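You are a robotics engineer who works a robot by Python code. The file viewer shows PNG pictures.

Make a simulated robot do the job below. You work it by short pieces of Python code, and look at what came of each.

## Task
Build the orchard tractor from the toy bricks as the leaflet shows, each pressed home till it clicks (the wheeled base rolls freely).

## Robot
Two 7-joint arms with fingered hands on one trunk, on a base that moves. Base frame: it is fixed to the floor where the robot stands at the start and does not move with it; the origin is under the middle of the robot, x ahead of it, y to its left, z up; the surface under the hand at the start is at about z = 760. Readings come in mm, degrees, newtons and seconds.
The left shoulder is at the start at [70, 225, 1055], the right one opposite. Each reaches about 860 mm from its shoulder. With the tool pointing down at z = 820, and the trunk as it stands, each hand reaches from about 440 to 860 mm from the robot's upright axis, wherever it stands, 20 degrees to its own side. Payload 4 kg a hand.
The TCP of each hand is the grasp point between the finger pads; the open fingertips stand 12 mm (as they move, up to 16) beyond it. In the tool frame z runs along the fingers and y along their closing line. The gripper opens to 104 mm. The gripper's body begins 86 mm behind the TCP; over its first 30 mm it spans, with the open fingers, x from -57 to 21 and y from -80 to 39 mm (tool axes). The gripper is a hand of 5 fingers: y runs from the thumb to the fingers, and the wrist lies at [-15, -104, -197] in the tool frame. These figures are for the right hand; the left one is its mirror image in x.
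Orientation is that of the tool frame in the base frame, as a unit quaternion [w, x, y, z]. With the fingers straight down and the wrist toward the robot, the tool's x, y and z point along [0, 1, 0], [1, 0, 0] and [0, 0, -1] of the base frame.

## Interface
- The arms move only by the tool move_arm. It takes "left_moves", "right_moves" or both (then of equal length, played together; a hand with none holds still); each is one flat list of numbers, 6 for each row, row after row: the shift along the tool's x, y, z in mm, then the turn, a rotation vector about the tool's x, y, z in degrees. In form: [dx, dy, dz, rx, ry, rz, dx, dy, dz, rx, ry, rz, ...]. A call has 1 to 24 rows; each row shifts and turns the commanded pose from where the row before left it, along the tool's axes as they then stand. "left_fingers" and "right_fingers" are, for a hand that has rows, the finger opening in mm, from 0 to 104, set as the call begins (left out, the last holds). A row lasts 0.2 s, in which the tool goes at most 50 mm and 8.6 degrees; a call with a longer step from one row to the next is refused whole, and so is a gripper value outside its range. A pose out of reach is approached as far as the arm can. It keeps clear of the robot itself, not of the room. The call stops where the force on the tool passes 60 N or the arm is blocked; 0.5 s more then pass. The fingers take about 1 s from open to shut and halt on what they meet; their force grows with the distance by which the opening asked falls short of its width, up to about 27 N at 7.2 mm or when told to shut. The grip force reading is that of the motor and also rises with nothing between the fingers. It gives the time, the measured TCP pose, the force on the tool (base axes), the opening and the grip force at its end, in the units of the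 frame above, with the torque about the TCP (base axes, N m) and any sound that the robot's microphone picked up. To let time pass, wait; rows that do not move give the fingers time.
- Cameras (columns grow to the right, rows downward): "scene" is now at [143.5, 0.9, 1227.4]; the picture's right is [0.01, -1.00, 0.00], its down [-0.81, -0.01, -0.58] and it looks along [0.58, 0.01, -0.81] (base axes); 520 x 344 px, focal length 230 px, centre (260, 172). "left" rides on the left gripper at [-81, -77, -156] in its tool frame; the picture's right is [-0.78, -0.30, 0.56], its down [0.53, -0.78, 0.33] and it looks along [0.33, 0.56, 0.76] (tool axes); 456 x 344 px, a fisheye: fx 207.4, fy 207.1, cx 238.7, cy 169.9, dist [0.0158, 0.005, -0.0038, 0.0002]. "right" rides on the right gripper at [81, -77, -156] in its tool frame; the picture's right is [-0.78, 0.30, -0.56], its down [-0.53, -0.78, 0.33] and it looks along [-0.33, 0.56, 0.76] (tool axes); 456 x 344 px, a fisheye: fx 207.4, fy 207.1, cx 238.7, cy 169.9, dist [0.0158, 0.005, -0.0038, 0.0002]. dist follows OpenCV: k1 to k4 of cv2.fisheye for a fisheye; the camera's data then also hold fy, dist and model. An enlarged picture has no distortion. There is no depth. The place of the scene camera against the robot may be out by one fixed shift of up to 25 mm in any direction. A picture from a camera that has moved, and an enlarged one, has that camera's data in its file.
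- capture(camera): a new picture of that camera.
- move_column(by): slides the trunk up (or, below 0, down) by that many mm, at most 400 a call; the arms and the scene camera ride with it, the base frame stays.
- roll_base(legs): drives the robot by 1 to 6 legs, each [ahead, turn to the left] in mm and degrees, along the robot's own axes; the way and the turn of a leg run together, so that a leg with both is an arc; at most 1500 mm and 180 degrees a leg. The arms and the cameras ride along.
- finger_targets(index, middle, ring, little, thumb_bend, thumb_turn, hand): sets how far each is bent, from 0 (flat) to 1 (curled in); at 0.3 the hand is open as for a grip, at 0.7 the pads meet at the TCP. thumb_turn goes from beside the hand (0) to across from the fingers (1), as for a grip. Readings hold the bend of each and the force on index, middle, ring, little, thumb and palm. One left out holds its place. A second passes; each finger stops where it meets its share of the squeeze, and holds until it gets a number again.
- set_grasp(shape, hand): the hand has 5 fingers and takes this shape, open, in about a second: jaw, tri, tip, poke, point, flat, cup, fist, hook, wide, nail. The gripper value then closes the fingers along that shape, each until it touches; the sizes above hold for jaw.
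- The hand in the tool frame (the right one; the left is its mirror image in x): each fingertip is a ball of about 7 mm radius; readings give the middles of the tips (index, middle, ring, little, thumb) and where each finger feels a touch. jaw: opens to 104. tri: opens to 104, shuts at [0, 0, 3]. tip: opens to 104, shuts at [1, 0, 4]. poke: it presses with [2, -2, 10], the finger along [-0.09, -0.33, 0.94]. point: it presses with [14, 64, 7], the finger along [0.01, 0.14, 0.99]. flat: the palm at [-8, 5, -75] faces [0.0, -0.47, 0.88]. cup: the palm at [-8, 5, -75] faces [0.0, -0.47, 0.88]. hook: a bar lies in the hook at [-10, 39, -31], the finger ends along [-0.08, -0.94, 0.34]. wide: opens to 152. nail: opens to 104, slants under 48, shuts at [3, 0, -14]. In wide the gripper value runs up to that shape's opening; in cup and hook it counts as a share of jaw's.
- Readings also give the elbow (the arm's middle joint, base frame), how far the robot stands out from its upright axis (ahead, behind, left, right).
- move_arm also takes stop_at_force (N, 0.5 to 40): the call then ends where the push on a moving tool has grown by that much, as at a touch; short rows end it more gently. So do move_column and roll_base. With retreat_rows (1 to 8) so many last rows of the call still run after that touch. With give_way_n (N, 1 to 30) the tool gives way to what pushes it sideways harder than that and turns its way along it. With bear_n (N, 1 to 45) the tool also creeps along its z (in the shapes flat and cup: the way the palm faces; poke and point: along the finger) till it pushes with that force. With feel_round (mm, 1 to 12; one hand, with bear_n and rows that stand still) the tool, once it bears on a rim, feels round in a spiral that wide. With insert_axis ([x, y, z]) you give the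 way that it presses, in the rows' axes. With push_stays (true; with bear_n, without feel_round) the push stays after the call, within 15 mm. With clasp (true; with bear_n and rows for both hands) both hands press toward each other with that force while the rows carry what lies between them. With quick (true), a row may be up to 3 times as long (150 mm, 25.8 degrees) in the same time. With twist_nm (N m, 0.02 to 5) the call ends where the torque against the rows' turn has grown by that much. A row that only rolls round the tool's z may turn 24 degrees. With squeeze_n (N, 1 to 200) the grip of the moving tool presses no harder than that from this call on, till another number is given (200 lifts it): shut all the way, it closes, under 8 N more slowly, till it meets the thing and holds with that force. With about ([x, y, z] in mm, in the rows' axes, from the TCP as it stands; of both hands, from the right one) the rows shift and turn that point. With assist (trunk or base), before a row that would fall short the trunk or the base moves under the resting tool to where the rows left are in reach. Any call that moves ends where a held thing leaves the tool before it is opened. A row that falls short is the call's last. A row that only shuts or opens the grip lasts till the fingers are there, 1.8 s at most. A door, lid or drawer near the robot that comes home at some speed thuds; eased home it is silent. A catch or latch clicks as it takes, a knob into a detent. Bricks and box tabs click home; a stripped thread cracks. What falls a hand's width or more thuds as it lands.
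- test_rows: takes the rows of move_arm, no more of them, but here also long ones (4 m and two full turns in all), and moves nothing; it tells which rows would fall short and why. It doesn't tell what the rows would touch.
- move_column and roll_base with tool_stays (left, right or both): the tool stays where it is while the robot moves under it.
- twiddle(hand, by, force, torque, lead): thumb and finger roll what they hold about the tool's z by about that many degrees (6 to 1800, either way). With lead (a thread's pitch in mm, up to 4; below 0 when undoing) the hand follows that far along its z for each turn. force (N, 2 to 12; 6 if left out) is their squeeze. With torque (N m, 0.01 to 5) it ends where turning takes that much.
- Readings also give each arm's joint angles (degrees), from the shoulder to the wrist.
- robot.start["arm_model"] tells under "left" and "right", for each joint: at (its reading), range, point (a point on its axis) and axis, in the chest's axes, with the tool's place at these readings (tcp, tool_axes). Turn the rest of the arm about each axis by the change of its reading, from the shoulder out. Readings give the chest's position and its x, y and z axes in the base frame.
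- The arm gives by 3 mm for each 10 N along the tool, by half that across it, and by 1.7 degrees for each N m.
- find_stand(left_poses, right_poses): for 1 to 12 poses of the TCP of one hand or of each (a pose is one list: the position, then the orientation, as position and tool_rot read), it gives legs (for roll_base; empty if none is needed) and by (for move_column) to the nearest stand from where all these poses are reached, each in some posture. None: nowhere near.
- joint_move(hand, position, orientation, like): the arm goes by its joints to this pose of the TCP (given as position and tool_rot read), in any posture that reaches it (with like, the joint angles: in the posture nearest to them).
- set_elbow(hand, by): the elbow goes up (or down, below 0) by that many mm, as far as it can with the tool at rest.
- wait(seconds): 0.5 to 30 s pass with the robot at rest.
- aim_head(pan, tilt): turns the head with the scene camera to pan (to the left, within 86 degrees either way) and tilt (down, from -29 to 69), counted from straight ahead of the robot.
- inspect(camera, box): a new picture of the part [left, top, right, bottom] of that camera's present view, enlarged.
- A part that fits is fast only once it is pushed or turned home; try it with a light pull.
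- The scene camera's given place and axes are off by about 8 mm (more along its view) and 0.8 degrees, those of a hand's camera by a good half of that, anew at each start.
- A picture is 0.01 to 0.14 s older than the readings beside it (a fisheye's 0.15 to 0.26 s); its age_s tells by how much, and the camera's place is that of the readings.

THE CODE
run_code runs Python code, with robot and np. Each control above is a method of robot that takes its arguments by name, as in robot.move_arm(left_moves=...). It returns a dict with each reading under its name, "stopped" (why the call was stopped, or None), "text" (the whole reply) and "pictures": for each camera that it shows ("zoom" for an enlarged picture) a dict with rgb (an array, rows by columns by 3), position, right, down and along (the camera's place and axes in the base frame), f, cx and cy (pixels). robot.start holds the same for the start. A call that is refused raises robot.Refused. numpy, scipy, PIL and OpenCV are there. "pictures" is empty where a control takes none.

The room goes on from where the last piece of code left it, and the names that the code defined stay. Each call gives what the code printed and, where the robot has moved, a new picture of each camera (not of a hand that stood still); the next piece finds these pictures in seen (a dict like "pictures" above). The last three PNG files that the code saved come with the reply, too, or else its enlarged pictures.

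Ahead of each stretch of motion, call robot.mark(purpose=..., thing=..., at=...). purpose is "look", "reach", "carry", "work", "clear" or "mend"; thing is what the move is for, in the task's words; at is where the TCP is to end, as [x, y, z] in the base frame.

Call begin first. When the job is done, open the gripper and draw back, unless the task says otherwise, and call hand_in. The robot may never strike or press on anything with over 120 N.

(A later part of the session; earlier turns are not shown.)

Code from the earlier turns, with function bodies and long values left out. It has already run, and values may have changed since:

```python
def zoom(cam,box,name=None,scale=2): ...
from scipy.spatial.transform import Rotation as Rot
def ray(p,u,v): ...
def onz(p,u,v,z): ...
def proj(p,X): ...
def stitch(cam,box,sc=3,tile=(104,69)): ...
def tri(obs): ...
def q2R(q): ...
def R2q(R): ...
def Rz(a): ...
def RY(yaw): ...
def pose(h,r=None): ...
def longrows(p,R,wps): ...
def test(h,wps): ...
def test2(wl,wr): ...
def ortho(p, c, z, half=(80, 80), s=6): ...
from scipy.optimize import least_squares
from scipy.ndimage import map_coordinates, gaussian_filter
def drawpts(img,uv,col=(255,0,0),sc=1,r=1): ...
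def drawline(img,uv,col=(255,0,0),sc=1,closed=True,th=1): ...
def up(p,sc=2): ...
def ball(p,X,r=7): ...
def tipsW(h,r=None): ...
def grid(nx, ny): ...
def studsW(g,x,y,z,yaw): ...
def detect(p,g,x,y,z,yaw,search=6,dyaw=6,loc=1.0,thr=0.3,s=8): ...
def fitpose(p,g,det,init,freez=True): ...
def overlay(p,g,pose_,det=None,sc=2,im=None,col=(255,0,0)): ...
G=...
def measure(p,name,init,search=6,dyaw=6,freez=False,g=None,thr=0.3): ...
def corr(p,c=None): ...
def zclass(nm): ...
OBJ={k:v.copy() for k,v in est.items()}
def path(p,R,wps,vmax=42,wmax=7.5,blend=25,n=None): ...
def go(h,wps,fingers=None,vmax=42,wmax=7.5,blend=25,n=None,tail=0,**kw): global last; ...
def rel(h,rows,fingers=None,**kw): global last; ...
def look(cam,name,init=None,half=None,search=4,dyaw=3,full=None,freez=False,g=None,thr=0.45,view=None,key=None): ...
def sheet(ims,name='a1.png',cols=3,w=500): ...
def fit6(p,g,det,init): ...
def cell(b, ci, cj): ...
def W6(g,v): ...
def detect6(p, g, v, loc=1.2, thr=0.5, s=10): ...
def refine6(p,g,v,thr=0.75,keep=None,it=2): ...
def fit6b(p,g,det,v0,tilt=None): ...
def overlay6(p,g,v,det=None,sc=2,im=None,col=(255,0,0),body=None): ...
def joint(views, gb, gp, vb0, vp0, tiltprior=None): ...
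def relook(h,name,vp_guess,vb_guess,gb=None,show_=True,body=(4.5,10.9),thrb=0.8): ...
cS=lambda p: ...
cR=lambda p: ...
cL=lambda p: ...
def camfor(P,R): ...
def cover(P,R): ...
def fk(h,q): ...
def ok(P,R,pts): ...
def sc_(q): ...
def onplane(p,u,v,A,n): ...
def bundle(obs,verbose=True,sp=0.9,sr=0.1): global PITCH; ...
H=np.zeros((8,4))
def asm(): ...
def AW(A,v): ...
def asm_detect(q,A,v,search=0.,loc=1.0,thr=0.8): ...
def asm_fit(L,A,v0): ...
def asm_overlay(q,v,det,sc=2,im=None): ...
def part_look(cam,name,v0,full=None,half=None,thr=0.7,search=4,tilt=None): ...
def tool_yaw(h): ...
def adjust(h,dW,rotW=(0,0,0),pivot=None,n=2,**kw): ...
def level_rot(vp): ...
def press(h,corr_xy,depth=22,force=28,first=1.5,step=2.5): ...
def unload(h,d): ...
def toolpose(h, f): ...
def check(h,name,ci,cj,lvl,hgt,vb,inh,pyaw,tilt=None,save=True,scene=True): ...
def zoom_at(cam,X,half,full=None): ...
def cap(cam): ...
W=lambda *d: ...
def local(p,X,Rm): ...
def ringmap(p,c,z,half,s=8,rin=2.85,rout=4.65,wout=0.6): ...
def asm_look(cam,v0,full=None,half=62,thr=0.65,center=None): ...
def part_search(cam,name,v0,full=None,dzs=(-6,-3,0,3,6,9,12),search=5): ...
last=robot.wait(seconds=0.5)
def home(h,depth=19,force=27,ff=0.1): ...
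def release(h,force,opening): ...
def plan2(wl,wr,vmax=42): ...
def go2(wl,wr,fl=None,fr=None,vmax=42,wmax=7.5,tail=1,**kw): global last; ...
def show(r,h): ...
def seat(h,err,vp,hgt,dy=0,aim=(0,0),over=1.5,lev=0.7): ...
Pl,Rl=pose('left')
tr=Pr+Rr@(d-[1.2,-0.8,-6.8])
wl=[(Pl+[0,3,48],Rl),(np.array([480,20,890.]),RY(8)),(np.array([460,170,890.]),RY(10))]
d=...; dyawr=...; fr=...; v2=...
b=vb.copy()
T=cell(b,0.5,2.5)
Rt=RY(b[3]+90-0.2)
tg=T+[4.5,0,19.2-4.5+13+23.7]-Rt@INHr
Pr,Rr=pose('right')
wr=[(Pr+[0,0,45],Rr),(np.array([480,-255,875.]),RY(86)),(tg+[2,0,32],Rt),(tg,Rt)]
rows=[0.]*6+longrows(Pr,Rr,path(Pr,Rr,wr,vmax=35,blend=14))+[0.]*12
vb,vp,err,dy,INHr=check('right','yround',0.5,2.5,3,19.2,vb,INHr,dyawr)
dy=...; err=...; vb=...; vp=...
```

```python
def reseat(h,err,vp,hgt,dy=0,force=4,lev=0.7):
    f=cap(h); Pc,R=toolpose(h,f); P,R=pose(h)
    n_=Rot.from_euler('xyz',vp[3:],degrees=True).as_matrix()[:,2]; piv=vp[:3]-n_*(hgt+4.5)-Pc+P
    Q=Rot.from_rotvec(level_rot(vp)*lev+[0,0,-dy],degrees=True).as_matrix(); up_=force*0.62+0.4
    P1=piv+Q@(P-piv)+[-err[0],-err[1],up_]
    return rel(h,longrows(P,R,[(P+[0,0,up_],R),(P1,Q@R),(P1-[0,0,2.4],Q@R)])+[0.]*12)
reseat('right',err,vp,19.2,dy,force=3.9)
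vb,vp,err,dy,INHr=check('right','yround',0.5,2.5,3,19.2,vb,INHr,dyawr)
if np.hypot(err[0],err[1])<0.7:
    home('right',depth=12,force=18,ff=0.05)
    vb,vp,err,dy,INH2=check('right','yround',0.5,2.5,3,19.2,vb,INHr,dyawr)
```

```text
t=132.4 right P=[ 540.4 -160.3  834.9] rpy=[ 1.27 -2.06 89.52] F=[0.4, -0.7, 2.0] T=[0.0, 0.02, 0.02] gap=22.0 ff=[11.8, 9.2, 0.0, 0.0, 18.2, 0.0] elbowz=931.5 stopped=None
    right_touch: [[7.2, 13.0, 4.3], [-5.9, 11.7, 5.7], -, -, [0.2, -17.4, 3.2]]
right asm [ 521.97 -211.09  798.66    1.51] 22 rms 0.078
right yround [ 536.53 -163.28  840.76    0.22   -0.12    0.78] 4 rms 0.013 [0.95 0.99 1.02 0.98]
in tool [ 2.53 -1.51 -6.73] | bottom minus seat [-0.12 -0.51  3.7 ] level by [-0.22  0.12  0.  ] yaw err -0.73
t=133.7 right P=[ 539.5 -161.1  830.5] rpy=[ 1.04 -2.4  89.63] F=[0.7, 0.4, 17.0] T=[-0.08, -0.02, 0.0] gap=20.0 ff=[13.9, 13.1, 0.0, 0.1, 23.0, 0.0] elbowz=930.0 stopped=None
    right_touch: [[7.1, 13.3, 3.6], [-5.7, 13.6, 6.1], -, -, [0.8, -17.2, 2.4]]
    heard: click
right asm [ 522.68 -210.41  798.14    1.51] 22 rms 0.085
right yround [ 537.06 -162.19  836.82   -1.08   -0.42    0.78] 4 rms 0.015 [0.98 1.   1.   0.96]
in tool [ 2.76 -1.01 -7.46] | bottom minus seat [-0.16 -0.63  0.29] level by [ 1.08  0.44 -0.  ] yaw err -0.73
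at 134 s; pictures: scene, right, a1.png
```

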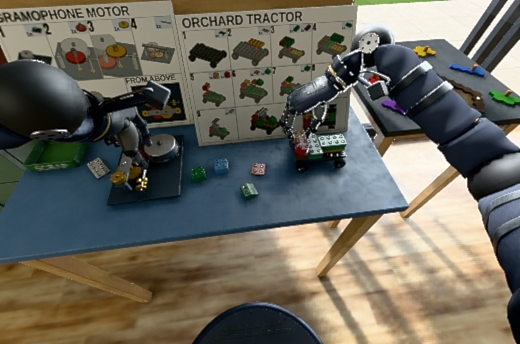

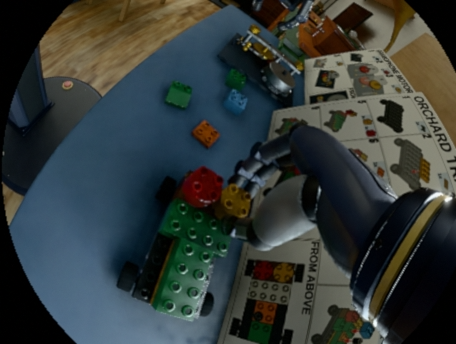

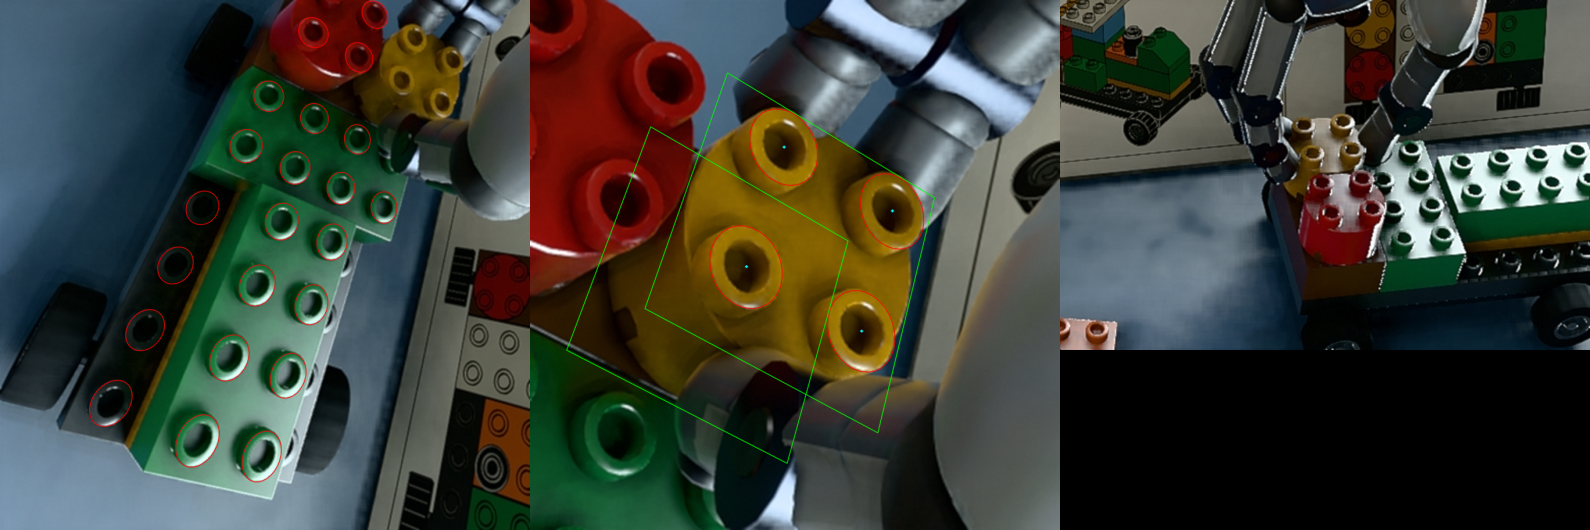

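```python
H[0:2,2:4]=6
robot.mark(purpose='clear',thing='yellow round brick',at=[535.,-155.,875.])
release('right',17,45)
o=OBJ['slope']; Rt=RY(o[3]); tg=np.array([o[0],o[1],797.])-Rt@[4.5+1,-1,0]
Pr,Rr=pose('right')
wr=[(Pr+[0,0,42],Rr),(np.array([470,-70,865.]),RY(40)),(tg+[0,0,25],Rt),(tg,Rt)]
print(robot.test_rows(right_moves=longrows(Pr,Rr,path(Pr,Rr,wr)))['text'][:100])
robot.mark(purpose='reach',thing='green slope brick',at=[float(tg[0]),float(tg[1]),773.])
go('right',wr,blend=15,tail=2)
fr=cap('right'); Pr,Rr=toolpose('right',fr)
G['slope']=grid(2,1)
def fit_fixed(cam,name,init,full):
    v,det,q=look(cam,name,init=init,full=full,search=6,dyaw=4,thr=0.7,half=34); return v,det,q
vo,do,qo=look('right','orange',full=fr,search=6,freez=True,thr=0.7)
i=OBJ['slope'].copy(); i[2]=vo[2]+12.8
v,det,q=fit_fixed('right','slope',i,fr); d=Rr.T@(v[:3]-Pr); print('in tool',d,v[3]-tool_yaw('right'))
def slope_overlay(q,v,im=None,front=5.0):
    im=up(q) if im is None else im
    Rm=Rot.from_euler('xyz',v[3:],degrees=True).as_matrix() if len(v)==6 else Rz(v[3])
    for x in(-15.9,15.9):
        pr=np.array([[x,7.9,-4.5],[x,-8,-4.5],[x,-23.9,-23.7+front],[x,-23.9,-23.7],[x,7.9,-23.7]]); drawline(im,proj(q,v[:3]+pr@Rm.T),(255,255,0),2)
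    return im
ql=corr(zoom_at('scene',v[:3]-[0,8,10],30))
sheet([slope_overlay(q,v,overlay(q,G['slope'],v,det)),slope_overlay(ql,OBJ['slope'])],w=750)
```

```text
t=134.6 right P=[ 540.5 -161.8  831.7] rpy=[ 1.5  -2.06 89.63] F=[0.0, -1.2, 0.0] T=[-0.08, -0.01, -0.02] gap=19.8 ff=[12.3, 10.7, 0.0, 0.0, 19.6, 0.1] elbowz=931.9 stopped=None
    right_touch: [[7.4, 14.4, 3.9], [-5.8, 12.4, 6.1], -, -, [0.6, -16.6, 2.9]]
t=136.1 right P=[ 540.7 -161.7  832. ] rpy=[ 1.5  -2.17 89.51] F=[0.6, 0.0, 0.4] T=[0.02, -0.02, -0.02] gap=44.6 ff=[0.0, 0.0, 0.1, 0.0, 0.1, 0.1] elbowz=931.9 stopped=None
every row is in reach
right fingertips at the last pose, as now bent (base frame): [[454.0, -7.0, 79
t=139.5 right P=[429.9 -25.7 795.2] rpy=[ 0.25  0.04 18.87] F=[-0.4, -0.2, -0.7] T=[0.01, 0.01, -0.01] gap=44.6 ff=[0.0, 0.0, 0.0, 0.0, 0.0, 0.0] elbowz=889.8 stopped=None
right orange [493.87 -55.59 773.91 -11.9 ] [-0.03  1.02  1.86  0.33] 2 0.0
right slope [427.07 -20.58 786.71  18.64] [0.15 0.56 0.   0.01] 2 0.018
in tool [ 3.84 -0.46  9.3 ] -0.22861689786318706
at 140 s; pictures: scene, right, a1.png
```

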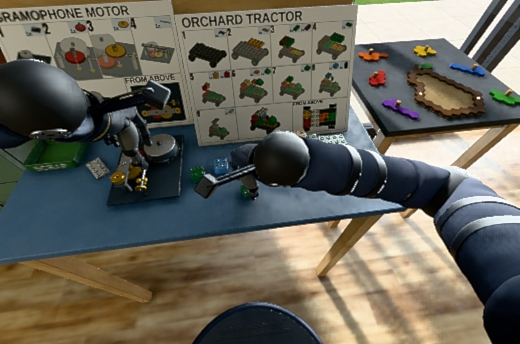

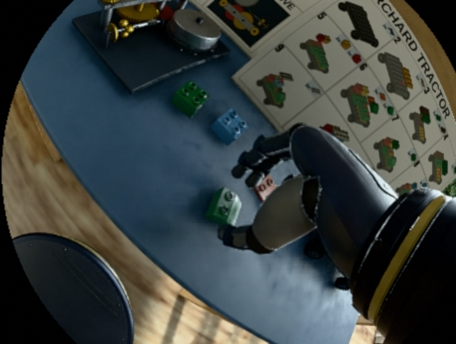

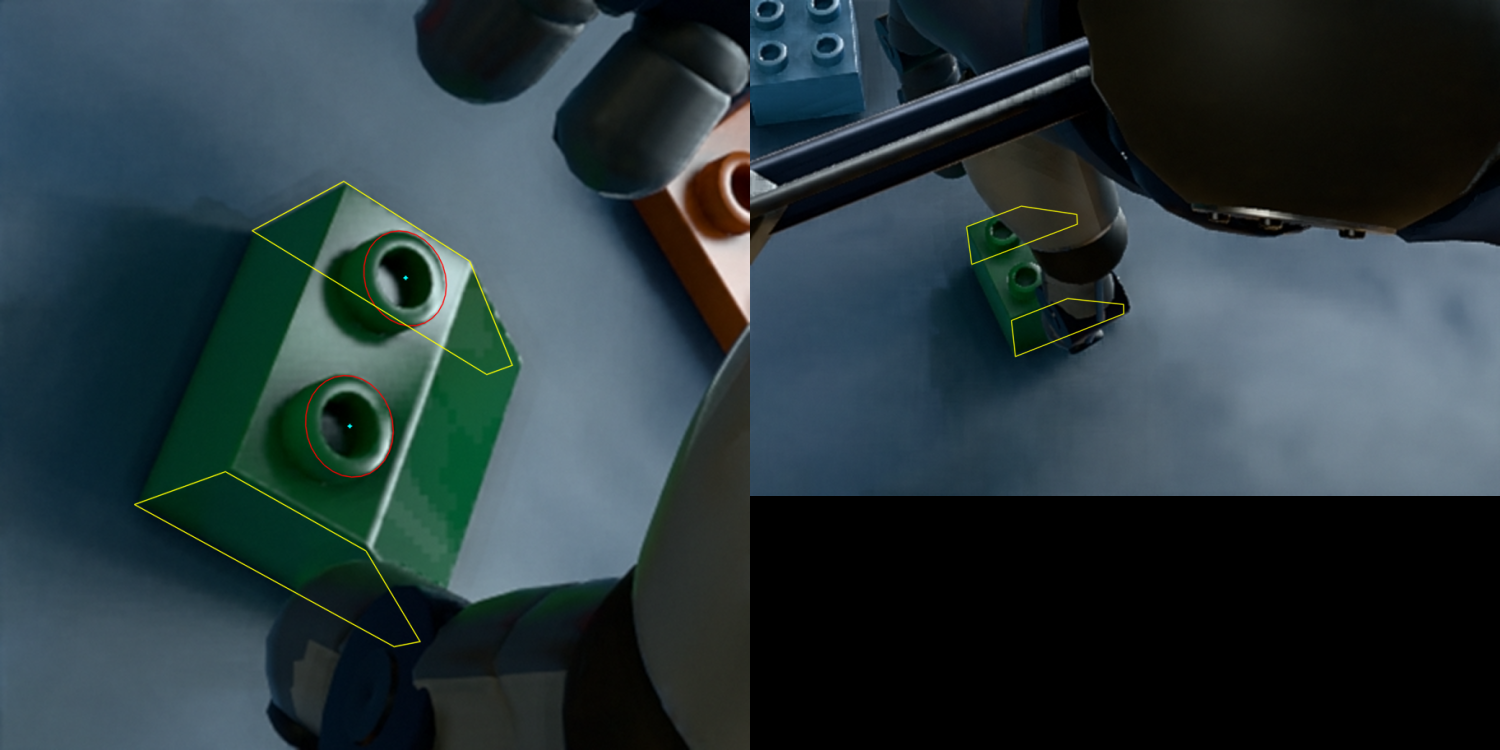

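```python
m=d-[6.3,-1.8,-12.4]
rel('right',[[m[0]*.6,m[1]*.6,m[2]*.4,0,0,0],[m[0]*.4,m[1]*.4,m[2]*.4,0,0,0],[0,0,m[2]*.2,0,0,0]])
rel('right',[[0]*6],fingers=0,squeeze_n=22)
print(last['right_fingertips'])
def edgefit(q,g,v0,edges,det=None,it=4,tiltsd=3.0,wstud=3.0):
    gray=np.log(q['rgb'].astype(np.float32)+10); gray=gaussian_filter(gray,(0.9,0.9,0)); v=np.array(v0,float)
    sc=np.linalg.norm(v[:3]-q['position'])/q['f']
    T=lambda v,X:v[:3]+X@Rot.from_euler('xyz',v[3:],degrees=True).as_matrix().T
    for k in range(it):
        rng_=[1.6,1.0,0.6,0.5][k]/sc; Xs=[];Ns=[];Us=[]
        for a,b_ in edges:
            a=np.array(a,float);b_=np.array(b_,float); n=max(3,int(np.linalg.norm(b_-a)/1.5)); X=a+(b_-a)*np.linspace(0.1,0.9,n)[:,None]
            uv=proj(q,T(v,X)); t=uv[-1]-uv[0]; t/=np.linalg.norm(t); nn=np.array([-t[1],t[0]]); s=np.arange(-rng_,rng_+.01,0.25)
            for x,u in zip(X,uv):
                prof=np.mean([np.stack([map_coordinates(gray[...,c],[u[1]+s*nn[1]+o*t[1]-.5,u[0]+s*nn[0]+o*t[0]-.5],order=1,mode='nearest') for c in range(3)],1) for o in(-2,0,2)],0)
                gm=np.linalg.norm(np.gradient(prof,axis=0),axis=1)*4; i=gm.argmax()
                if gm[i]>0.03 and 0<i<len(s)-1: Xs.append(x);Ns.append(nn);Us.append(u+s[i]*nn)
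        Xs,Ns,Us=map(np.array,(Xs,Ns,Us)); dd=detect6(q,g,v,thr=0.65) if len(g) else np.zeros((0,4))
        def res(w):
            r=((proj(q,T(w,Xs))-Us)*Ns).sum(1)*sc
            r2=((proj(q,W6(g,w)[dd[:,0].astype(int)])-dd[:,1:3])*sc*wstud).ravel() if len(dd) else []
            return np.r_[r,r2,(w[3:5]-v0[3:5])*0.1/tiltsd,(w[2]-v0[2])*0.01]
        o=least_squares(res,v,loss='cauchy',f_scale=0.12); v=o.x
    print('edgefit',v,len(Xs),len(dd),'med',np.median(abs(o.fun)).round(3)); return v,dd,Us
h_=15.9
SLOPE_E=[([-h_,7.9,-4.5],[h_,7.9,-4.5]),([-h_,7.9,-23.7],[h_,7.9,-23.7]),([h_,7.9,-4.5],[h_,7.9,-23.7]),([-h_,7.9,-4.5],[-h_,7.9,-23.7]),([h_,7.9,-4.5],[h_,-8,-4.5]),([-h_,7.9,-4.5],[-h_,-3,-4.5]),([h_,-8,-4.5],[h_,-23.9,-17.3]),([h_,-23.9,-17.3],[0,-23.9,-17.3])]
fr=cap('right'); Pr,Rr=toolpose('right',fr)
v0=np.r_[Pr+Rr@[6.3,-1.8,-12.4],0,0,tool_yaw('right')]
v,det,q=look('right','slope',init=v0[[0,1,2,5]],full=fr,search=4,dyaw=4,thr=0.7,half=34)
v6,dd,Us=edgefit(q,G['slope'],np.r_[v[:3],0,0,v[3]],SLOPE_E); INHr=Rr.T@(v6[:3]-Pr); dyawr=v6[5]-tool_yaw('right'); print(INHr,dyawr)
im=slope_overlay(q,v6,overlay6(q,G['slope'],v6,dd),front=6.4); drawpts(im,Us,(255,0,255),2,2); sheet([im],w=800)
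```

```text
t=140.6 right P=[429.9 -27.8 774.4] rpy=[ 0.16 -0.03 18.96] F=[0.3, -0.1, -0.1] T=[0.02, 0.01, 0.03] gap=44.6 ff=[0.0, 0.0, 0.1, 0.1, 0.0, 0.1] elbowz=876.6 stopped=None
t=142.3 right P=[430.5 -26.9 775. ] rpy=[ 0.13 -0.19 18.96] F=[0.6, 0.7, 1.0] T=[0.03, -0.03, 0.0] gap=22.2 ff=[11.5, 9.2, 0.1, 0.0, 20.4, 0.1] elbowz=877.7 stopped=None
    right_touch: [[7.9, 12.9, 3.2], [-8.8, 14.0, 3.9], -, -, [-0.2, -17.9, 3.0]]
[[10.2, 16.9, 3.9], [-8.8, 19.0, 3.7], [-25.1, -6.7, -60.6], [-35.6, -7.0, -67.1], [-0.5, -23.7, 3.0]]
right slope [425.86 -20.65 787.07  21.84] [-1.5   1.37  0.    2.88] 2 0.052
edgefit [427.06 -21.23 785.91  -1.16   1.4   21.75] 90 2 med 0.033
[  7.14  -1.83 -11.23] 2.7812114164126456
at 142 s; pictures: scene, right, a1.png
```

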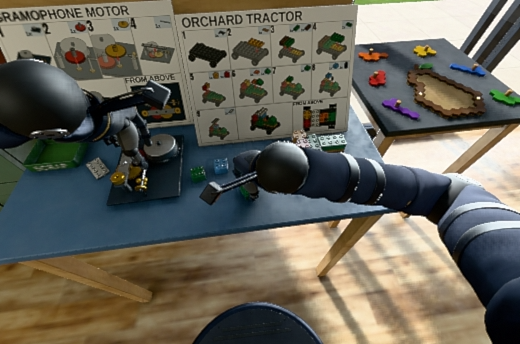

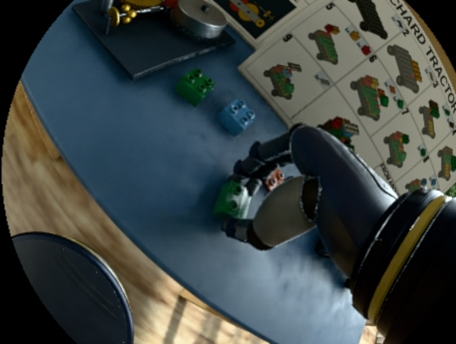

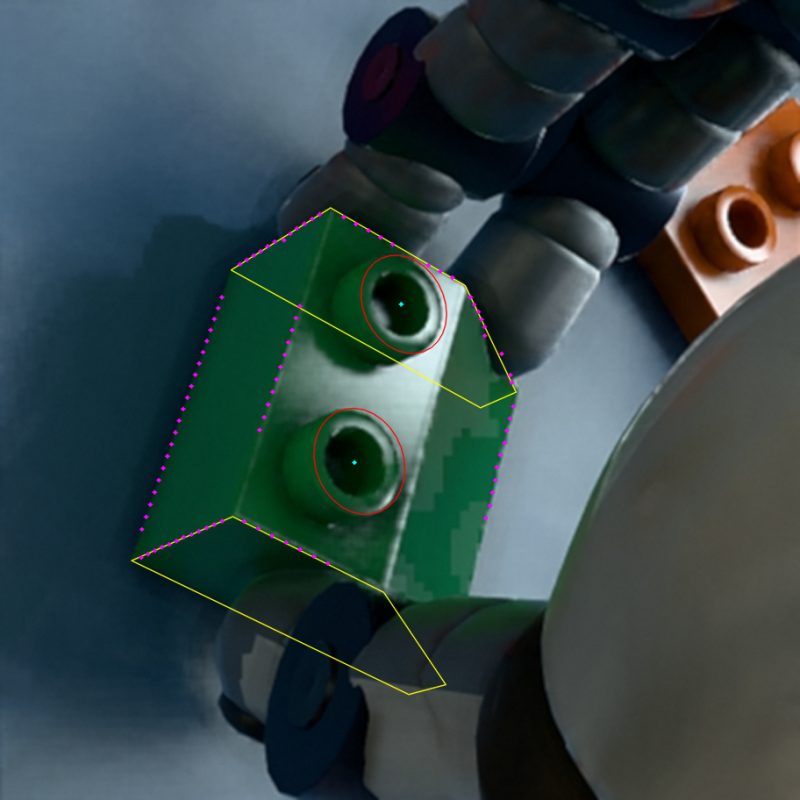

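```python
b=np.array([522.6,-210.5,798.,1.3]); T=cell(b,6,1.5)
Rt=Rot.from_rotvec(Rz(b[3]-v6[5])@level_rot(v6)*0.7,degrees=True).as_matrix()@RY(b[3]-dyawr); tg=T+[0,0,25.6-4.5+13+23.7]-Rt@INHr; print(tg)
Pr,Rr=pose('right')
wr=[(Pr+[0,0,50],Rr),(np.array([455,-150,880.]),RY(8)),(tg+[-4,4,28],Rt),(tg,Rt)]
print(robot.test_rows(right_moves=longrows(Pr,Rr,path(Pr,Rr,wr)))['text'][:100])
robot.mark(purpose='carry',thing='green slope brick',at=[float(x) for x in tg])
go('right',wr,vmax=38,blend=15,tail=2)
def check_slope(vb,inh,pyaw,lv=(0,0)):
    f=cap('right'); P,R=toolpose('right',f)
    vb,db,qb=asm_look('right',vb,f)
    v0=np.r_[P+R@inh,tool_yaw('right')+pyaw]
    v,det,q=look('right','slope',init=v0,full=f,search=3,dyaw=3,thr=0.7,half=34)
    vp,dd,Us=edgefit(q,G['slope'],np.r_[v[:3],0,0,v[3]],SLOPE_E)
    Rm=Rot.from_euler('xyz',vp[3:],degrees=True).as_matrix(); bot=vp[:3]+Rm@[0,-8,-23.7]; T=cell(vb,6.5,1.5)+[0,0,25.6-4.5]; dy=vp[5]-vb[3]
    print('in tool',R.T@(vp[:3]-P),'| bottom minus seat',bot-T,'level by',level_rot(vp),'yaw err',round(dy,2))
    sheet([asm_overlay(qb,vb,db),slope_overlay(q,vp,overlay6(q,G['slope'],vp,dd),front=6.4),up(zoom_at('scene',bot+[0,20,0],50))],cols=3,w=530)
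    return vb,vp,bot-T,dy,R.T@(vp[:3]-P)
vb,vp,err,dy,INHr=check_slope(b,INHr,dyawr)
```

```text
[ 525.34 -257.51  844.49]
every row is in reach
right fingertips at the last pose, as now bent (base frame): [[542.0, -248.0, 
t=145.0 right P=[ 524.  -257.2  845.3] rpy=[ 0.58 -1.05 -1.46] F=[-0.1, 0.7, -0.1] T=[-0.01, -0.03, -0.01] gap=22.1 ff=[12.0, 8.5, 0.0, 0.1, 20.6, 0.0] elbowz=950.4 stopped=None
    right_touch: [[7.1, 14.1, 3.8], [-10.0, 14.1, 3.1], -, -, [-0.6, -18.2, 3.0]]
right asm [ 523.1  -211.01  797.12    1.41] 22 rms 0.073
right slope [ 521.84 -251.49  855.6    -1.31] [-0.01  0.58  0.   -2.62] 2 0.035
edgefit [ 522.26 -251.99  855.28   -2.17    0.51   -1.92] 97 2 med 0.058
in tool [  7.24  -1.42 -10.91] | bottom minus seat [-2.53 -1.87 13.68] level by [ 2.15 -0.58  0.  ] yaw err -3.33
at 145 s; pictures: scene, right, a1.png
```

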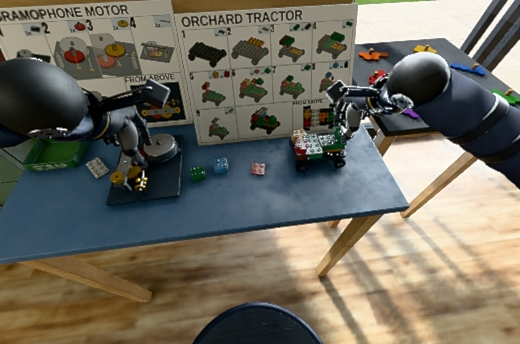

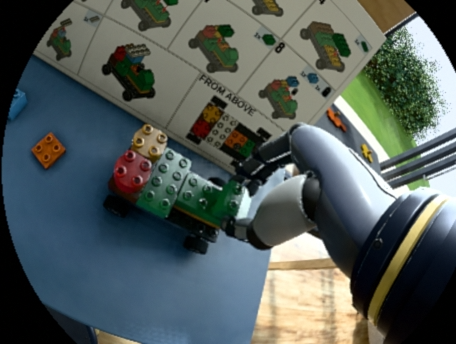

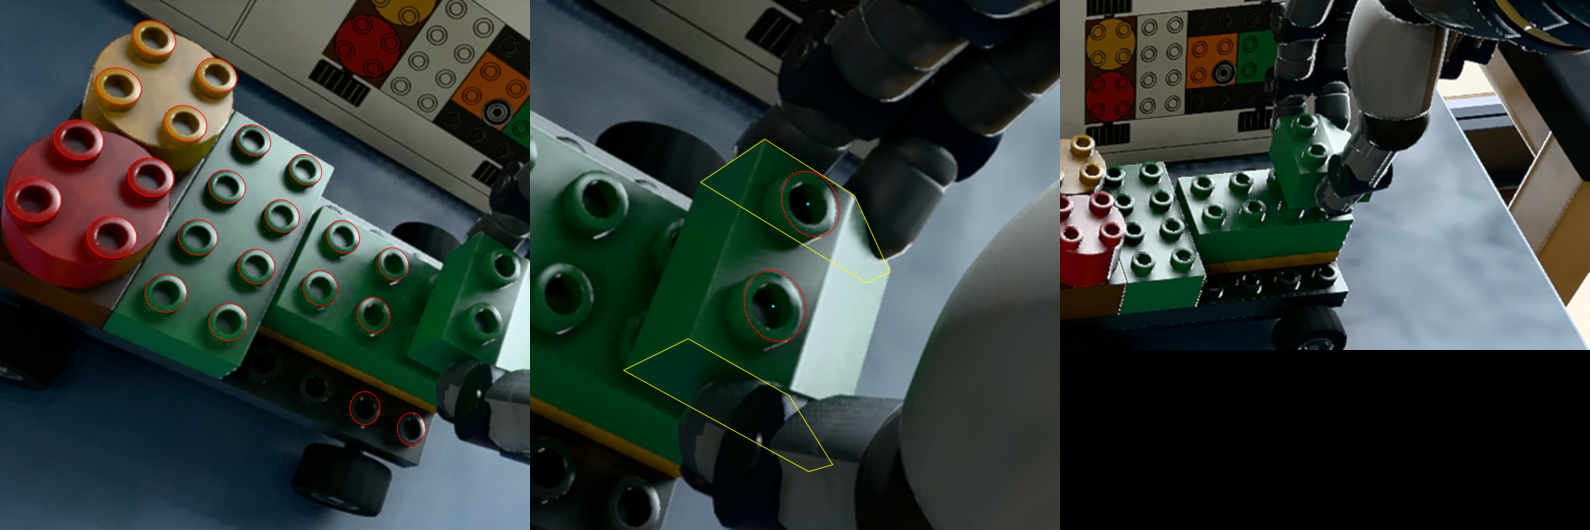

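```python
P,R=pose('right')
adjust('right',np.array([0,0,6.0])-err,level_rot(vp)*0.75+[0,0,-dy],pivot=P+R@[-0.8,-1.4,12.8],tail=2)
vb,vp,err,dy,INHr=check_slope(vb,INHr,-0.5)
```

```text
t=145.9 right P=[ 525.8 -256.4  836.4] rpy=[ 2.33 -0.93  1.93] F=[-0.3, 0.8, 0.7] T=[-0.01, -0.02, 0.01] gap=22.1 ff=[12.8, 8.3, 0.1, 0.1, 21.2, 0.1] elbowz=945.9 stopped=None
    right_touch: [[7.9, 14.4, 4.5], [-10.2, 14.2, 2.9], -, -, [0.3, -17.9, 3.2]]
right asm [ 523.26 -210.23  798.19    1.37] 22 rms 0.069
right slope [ 523.72 -250.5   847.49    1.53] [ 0.42 -0.38  0.    0.11] 2 0.053
edgefit [ 523.64 -250.48  848.24   -0.21    0.28    1.46] 92 2 med 0.043
in tool [  6.89  -1.08 -11.67] | bottom minus seat [-0.68 -0.36  5.28] level by [ 0.21 -0.28  0.  ] yaw err 0.09
at 146 s; pictures: scene, right, a1.png
```

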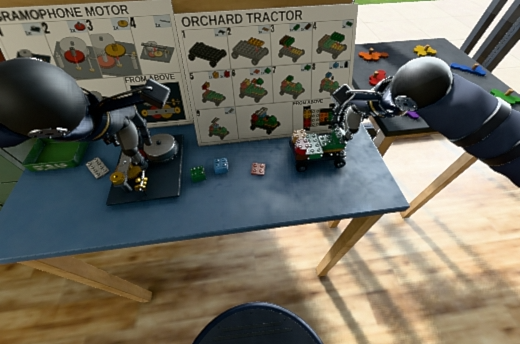

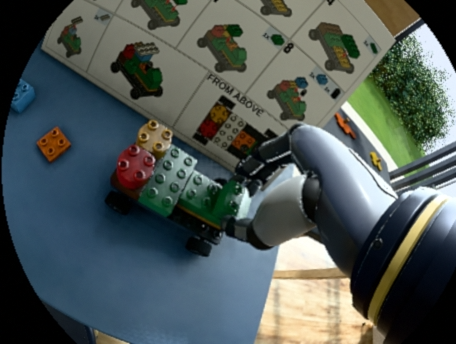

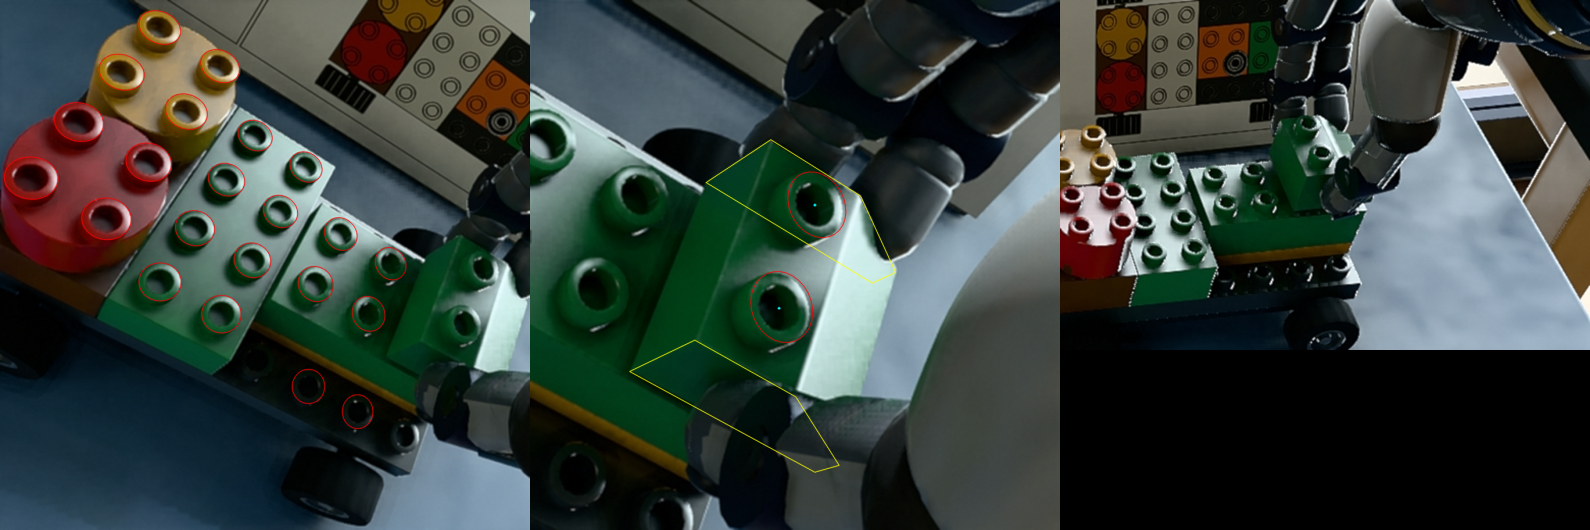

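```python
def touch(h,err,aim=(0,0),over=1.5):
    P,R=pose(h); W=lambda *d: list(R.T@np.array(d,float))+[0,0,0]
    dz=err[2]-3.7+over; a=min(max(err[2]-5.0,0.1),dz)
    return rel(h,[W(aim[0]-err[0],aim[1]-err[1],-a),W(0,0,-(dz-a)),[0]*6,[0]*6])
robot.mark(purpose='work',thing='green slope brick',at=[526.,-256.,830.])
touch('right',err,aim=(-0.15,-0.1))
vb,vp,err,dy,INHr=check_slope(vb,INHr,-0.5)
if np.hypot(err[0],err[1])<0.7:
    home('right',depth=12,force=18,ff=0.08)
    vb,vp,err,dy,INH2=check_slope(vb,INHr,-0.5)
```

```text
t=146.8 right P=[ 527.8 -255.2  836.4] rpy=[ 2.41 -1.17  1.76] F=[0.5, -0.7, 3.4] T=[0.03, 0.06, -0.01] gap=22.2 ff=[12.9, 8.9, 0.0, 0.0, 21.9, 0.0] elbowz=946.0 stopped=None
    right_touch: [[7.7, 14.3, 3.9], [-10.4, 13.9, 2.5], -, -, [0.3, -18.1, 2.5]]
right asm [ 521.67 -209.5   798.57    1.27] 22 rms 0.079
right slope [ 523.27 -248.32  847.88    1.56] [-0.78  0.58  0.    0.3 ] 2 0.002
edgefit [ 523.87 -248.86  847.38    0.24    0.42    1.14] 96 2 med 0.063
in tool [  6.92  -1.28 -11.17] | bottom minus seat [1.11 0.73 3.97] level by [-0.23 -0.43  0.  ] yaw err -0.13
at 147 s; pictures: scene, a1.png
```

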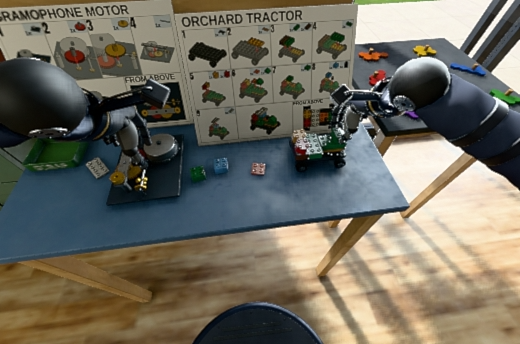

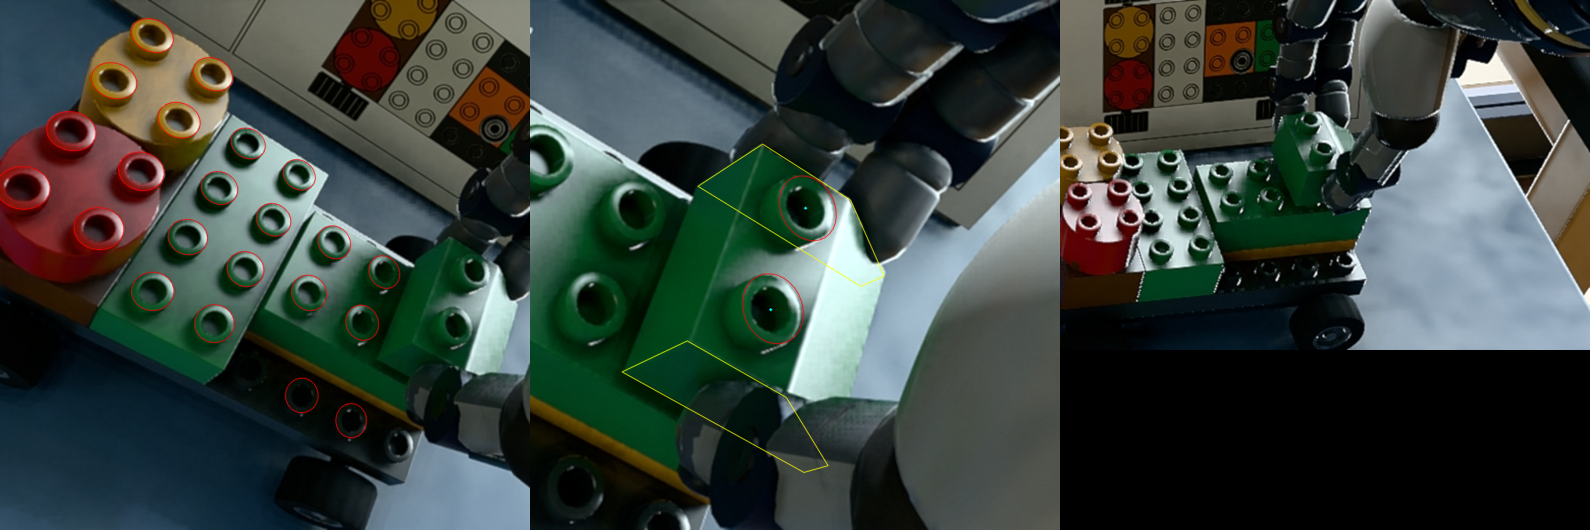

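```python
P,R=pose('right'); W=lambda *d: list(R.T@np.array(d,float))+[0,0,0]
rel('right',[W(-0.4,-0.2,1.9),W(-0.8,-0.5,0.2),W(0,0,-1.9),[0]*6,[0]*6])
vb,vp,err,dy,INHr=check_slope(vb,INHr,-0.5)
if np.hypot(err[0],err[1])<0.7:
    home('right',depth=12,force=18,ff=0.1)
    vb,vp,err,dy,INH2=check_slope(vb,INHr,-0.5)
```

```text
t=148.0 right P=[ 526.9 -256.3  836.6] rpy=[ 2.41 -1.17  1.76] F=[-0.4, 0.3, 4.3] T=[-0.02, 0.0, -0.02] gap=22.1 ff=[12.9, 9.0, 0.0, 0.0, 21.9, 0.0] elbowz=943.9 stopped=None
    right_touch: [[8.1, 14.5, 3.4], [-9.9, 14.1, 4.1], -, -, [0.4, -18.2, 2.7]]
right asm [ 522.47 -210.78  797.83    1.25] 23 rms 0.087
right slope [ 523.3  -249.55  846.38    2.24] [-0.47  0.21  0.    0.99] 2 0.029
edgefit [ 523.44 -249.65  846.81   -0.54    0.5     1.95] 95 2 med 0.036
in tool [  7.06  -1.59 -11.6 ] | bottom minus seat [0.01 0.9  4.25] level by [ 0.55 -0.48  0.  ] yaw err 0.7
at 148 s; pictures: scene, a1.png
```

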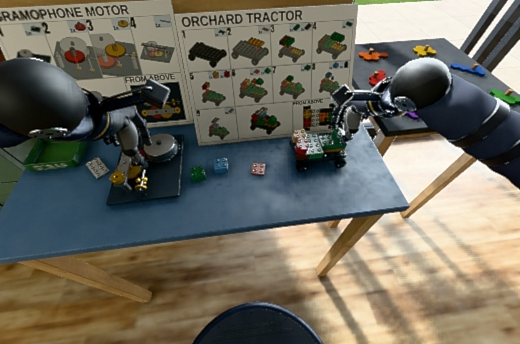

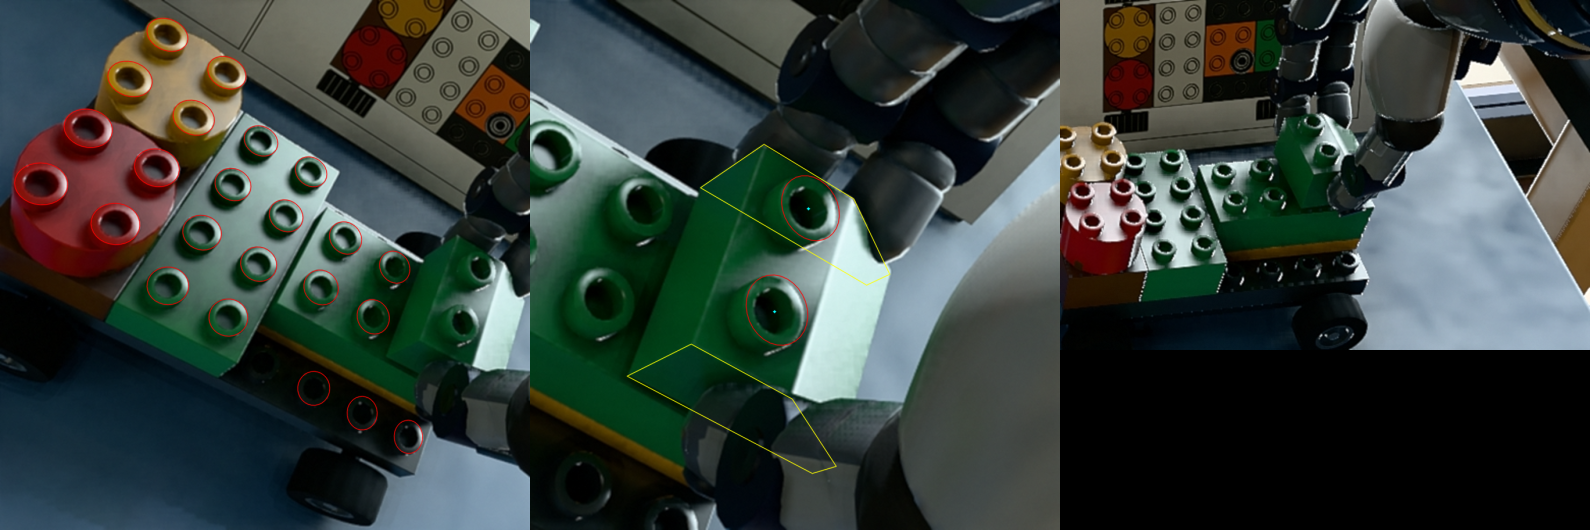

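```python
P,R=pose('right'); W=lambda *d: list(R.T@np.array(d,float))+[0,0,0]
rel('right',[W(0.2,0,3.8),W(0,0,0.2),W(-0.1,-0.9,0)[:3]+[0,0,0.4],W(0,0,-2.4),[0]*6,[0]*6])
vb,vp,err,dy,INHr=check_slope(vb,INHr,-0.5)
if np.hypot(err[0],err[1])<0.7:
    home('right',depth=12,force=18,ff=0.1)
    vb,vp,err,dy,INH2=check_slope(vb,INHr,-0.5)
```

```text
t=149.4 right P=[ 527.2 -256.4  837.4] rpy=[ 2.42 -1.16  1.27] F=[0.4, -0.8, -0.2] T=[0.02, 0.0, 0.02] gap=21.7 ff=[12.4, 8.9, 0.1, 0.1, 21.4, 0.0] elbowz=944.0 stopped=None
    right_touch: [[8.3, 13.0, 4.3], [-8.4, 15.5, 3.9], -, -, [-0.9, -18.3, 2.9]]
right asm [ 522.96 -211.92  798.69    1.47] 22 rms 0.077
right slope [ 524.72 -251.33  848.39    5.15] [-0.34 -1.01  0.    4.38] 2 0.007
edgefit [ 525.36 -251.8   847.79    1.13    0.43    4.93] 97 2 med 0.057
in tool [  5.55  -1.33 -11.07] | bottom minus seat [1.64 0.58 4.15] level by [-1.09 -0.52  0.  ] yaw err 3.46
at 149 s; pictures: scene, a1.png
```

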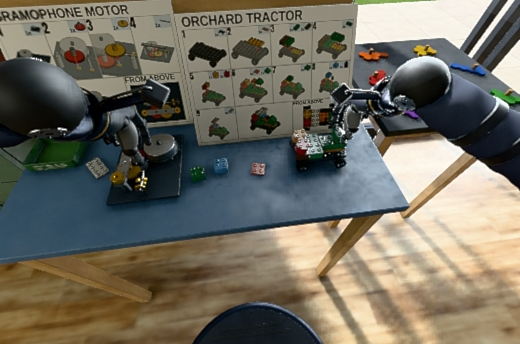

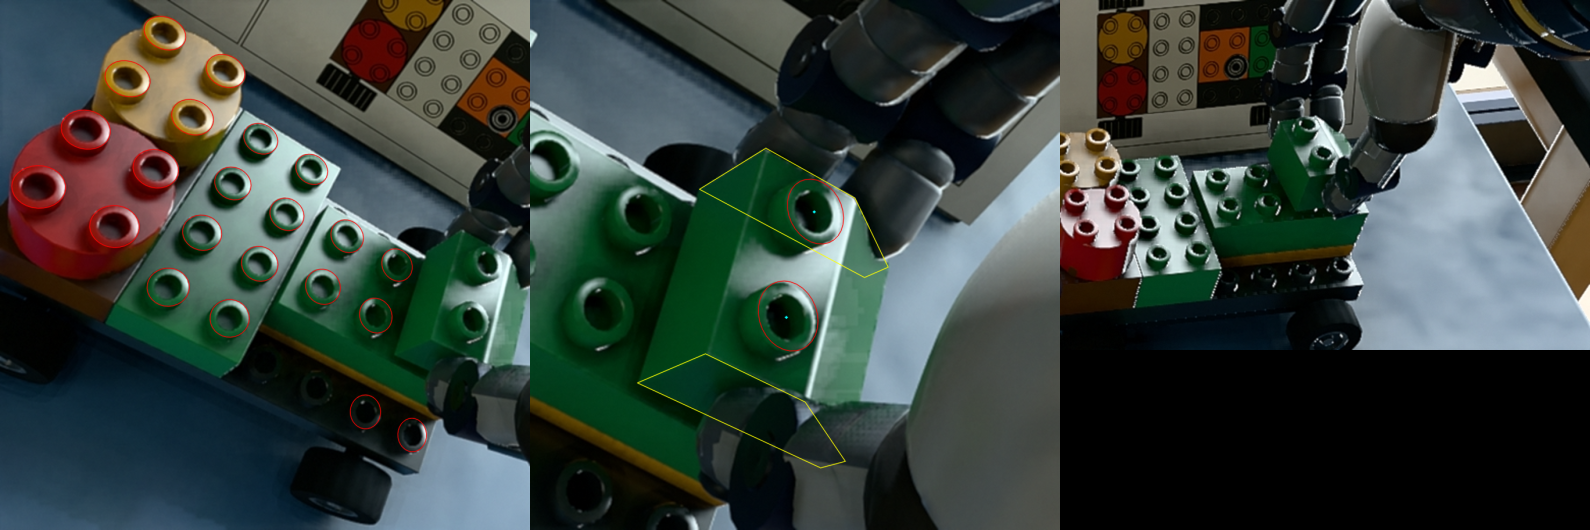

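```python
print(last['right_fingertips'],last['right_bend'])
last=robot.wait(seconds=0.6); show(last,'right'); print(last['right_fingertips'],last['right_bend'])
vb,vp,err,dy,INHr=check_slope(vb,INHr,3.5)
```

```text
[[8.3, 17.5, 3.6], [-9.4, 19.1, 4.2], [-25.7, -3.8, -65.4], [-36.7, -4.4, -71.3], [-1.8, -22.5, 2.7]] [0.62, 0.61, 1.0, 1.0, 0.59, 1.0]
t=150.0 right P=[ 527.2 -256.4  837.5] rpy=[ 2.42 -1.16  1.27] F=[0.2, -0.8, -0.7] T=[-0.02, -0.02, 0.01] gap=21.2 ff=[12.6, 8.3, 0.0, 0.1, 20.9, 0.0] elbowz=944.0 stopped=None
    right_touch: [[8.0, 13.3, 3.9], [-9.1, 13.4, 4.2], -, -, [-1.9, -18.7, 3.2]]
[[8.3, 17.5, 3.6], [-9.4, 19.1, 4.2], [-25.7, -3.8, -65.4], [-36.7, -4.4, -71.3], [-1.4, -22.0, 2.6]] [0.62, 0.61, 1.0, 1.0, 0.59, 1.0]
right asm [ 523.16 -211.99  798.63    1.42] 22 rms 0.078
right slope [ 525.04 -251.52  847.79    5.03] [-0.33  0.28  0.    0.26] 2 0.034
edgefit [ 525.48 -251.85  847.48    1.21    0.01    4.92] 96 2 med 0.058
in tool [  5.48  -1.22 -10.75] | bottom minus seat [1.77 0.65 3.88] level by [-1.2  -0.11  0.  ] yaw err 3.5
at 150 s; pictures: scene, a1.png
```

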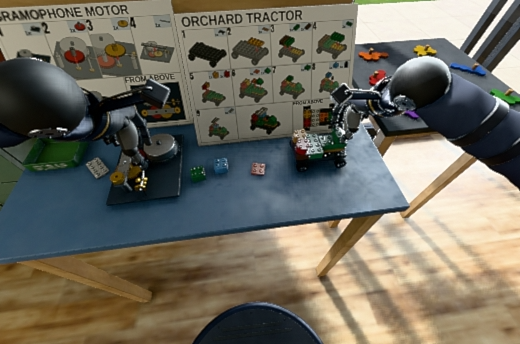

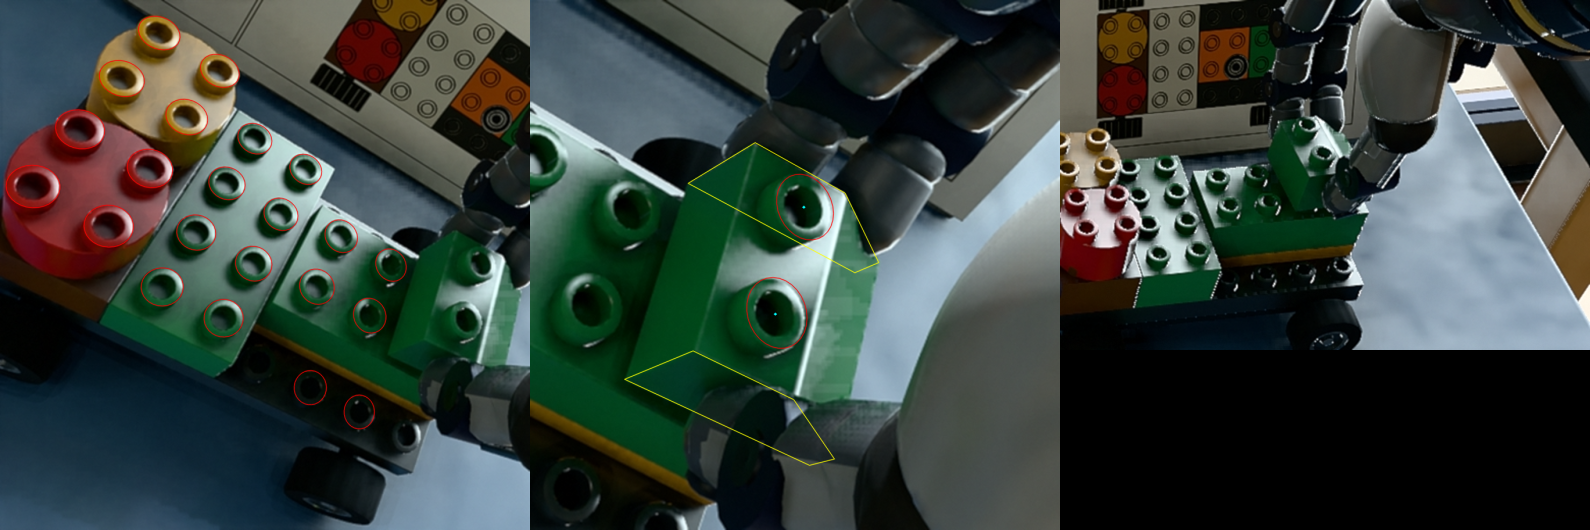

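```python
P,R=pose('right'); Q=Rot.from_rotvec(level_rot(vp)*0.7+[0,0,-dy],degrees=True).as_matrix(); piv=P+R@[-3.9,0,15.5]
P1=piv+Q@(P-piv)+[-err[0]-0.1,-err[1],1.3]
rel('right',longrows(P,R,[(P+[0,0,1.5],R),(P1,Q@R)])+[0.]*18)
vb,vp,err,dy,INHr=check_slope(vb,INHr,3.5)
```

```text
t=151.1 right P=[ 525.3 -258.3  839.1] rpy=[ 1.48 -1.27 -2.21] F=[-0.4, -0.5, -0.4] T=[0.0, -0.04, -0.01] gap=20.7 ff=[12.6, 8.1, 0.1, 0.0, 20.7, 0.0] elbowz=946.6 stopped=None
    right_touch: [[7.7, 12.9, 4.0], [-9.0, 13.8, 4.2], -, -, [-0.5, -17.7, 3.2]]
right asm [ 523.42 -211.41  798.63    1.31] 23 rms 0.077
right slope [ 523.32 -251.94  848.48   -0.86] [-0.48  1.5   0.   -2.16] 2 0.056
edgefit [ 523.62 -252.21  848.39    0.47   -0.41   -0.8 ] 95 2 med 0.049
in tool [  6.71  -1.45 -10.64] | bottom minus seat [-0.83 -0.62  4.9 ] level by [-0.46  0.41  0.  ] yaw err -2.11
at 151 s; pictures: scene, right, a1.png
```

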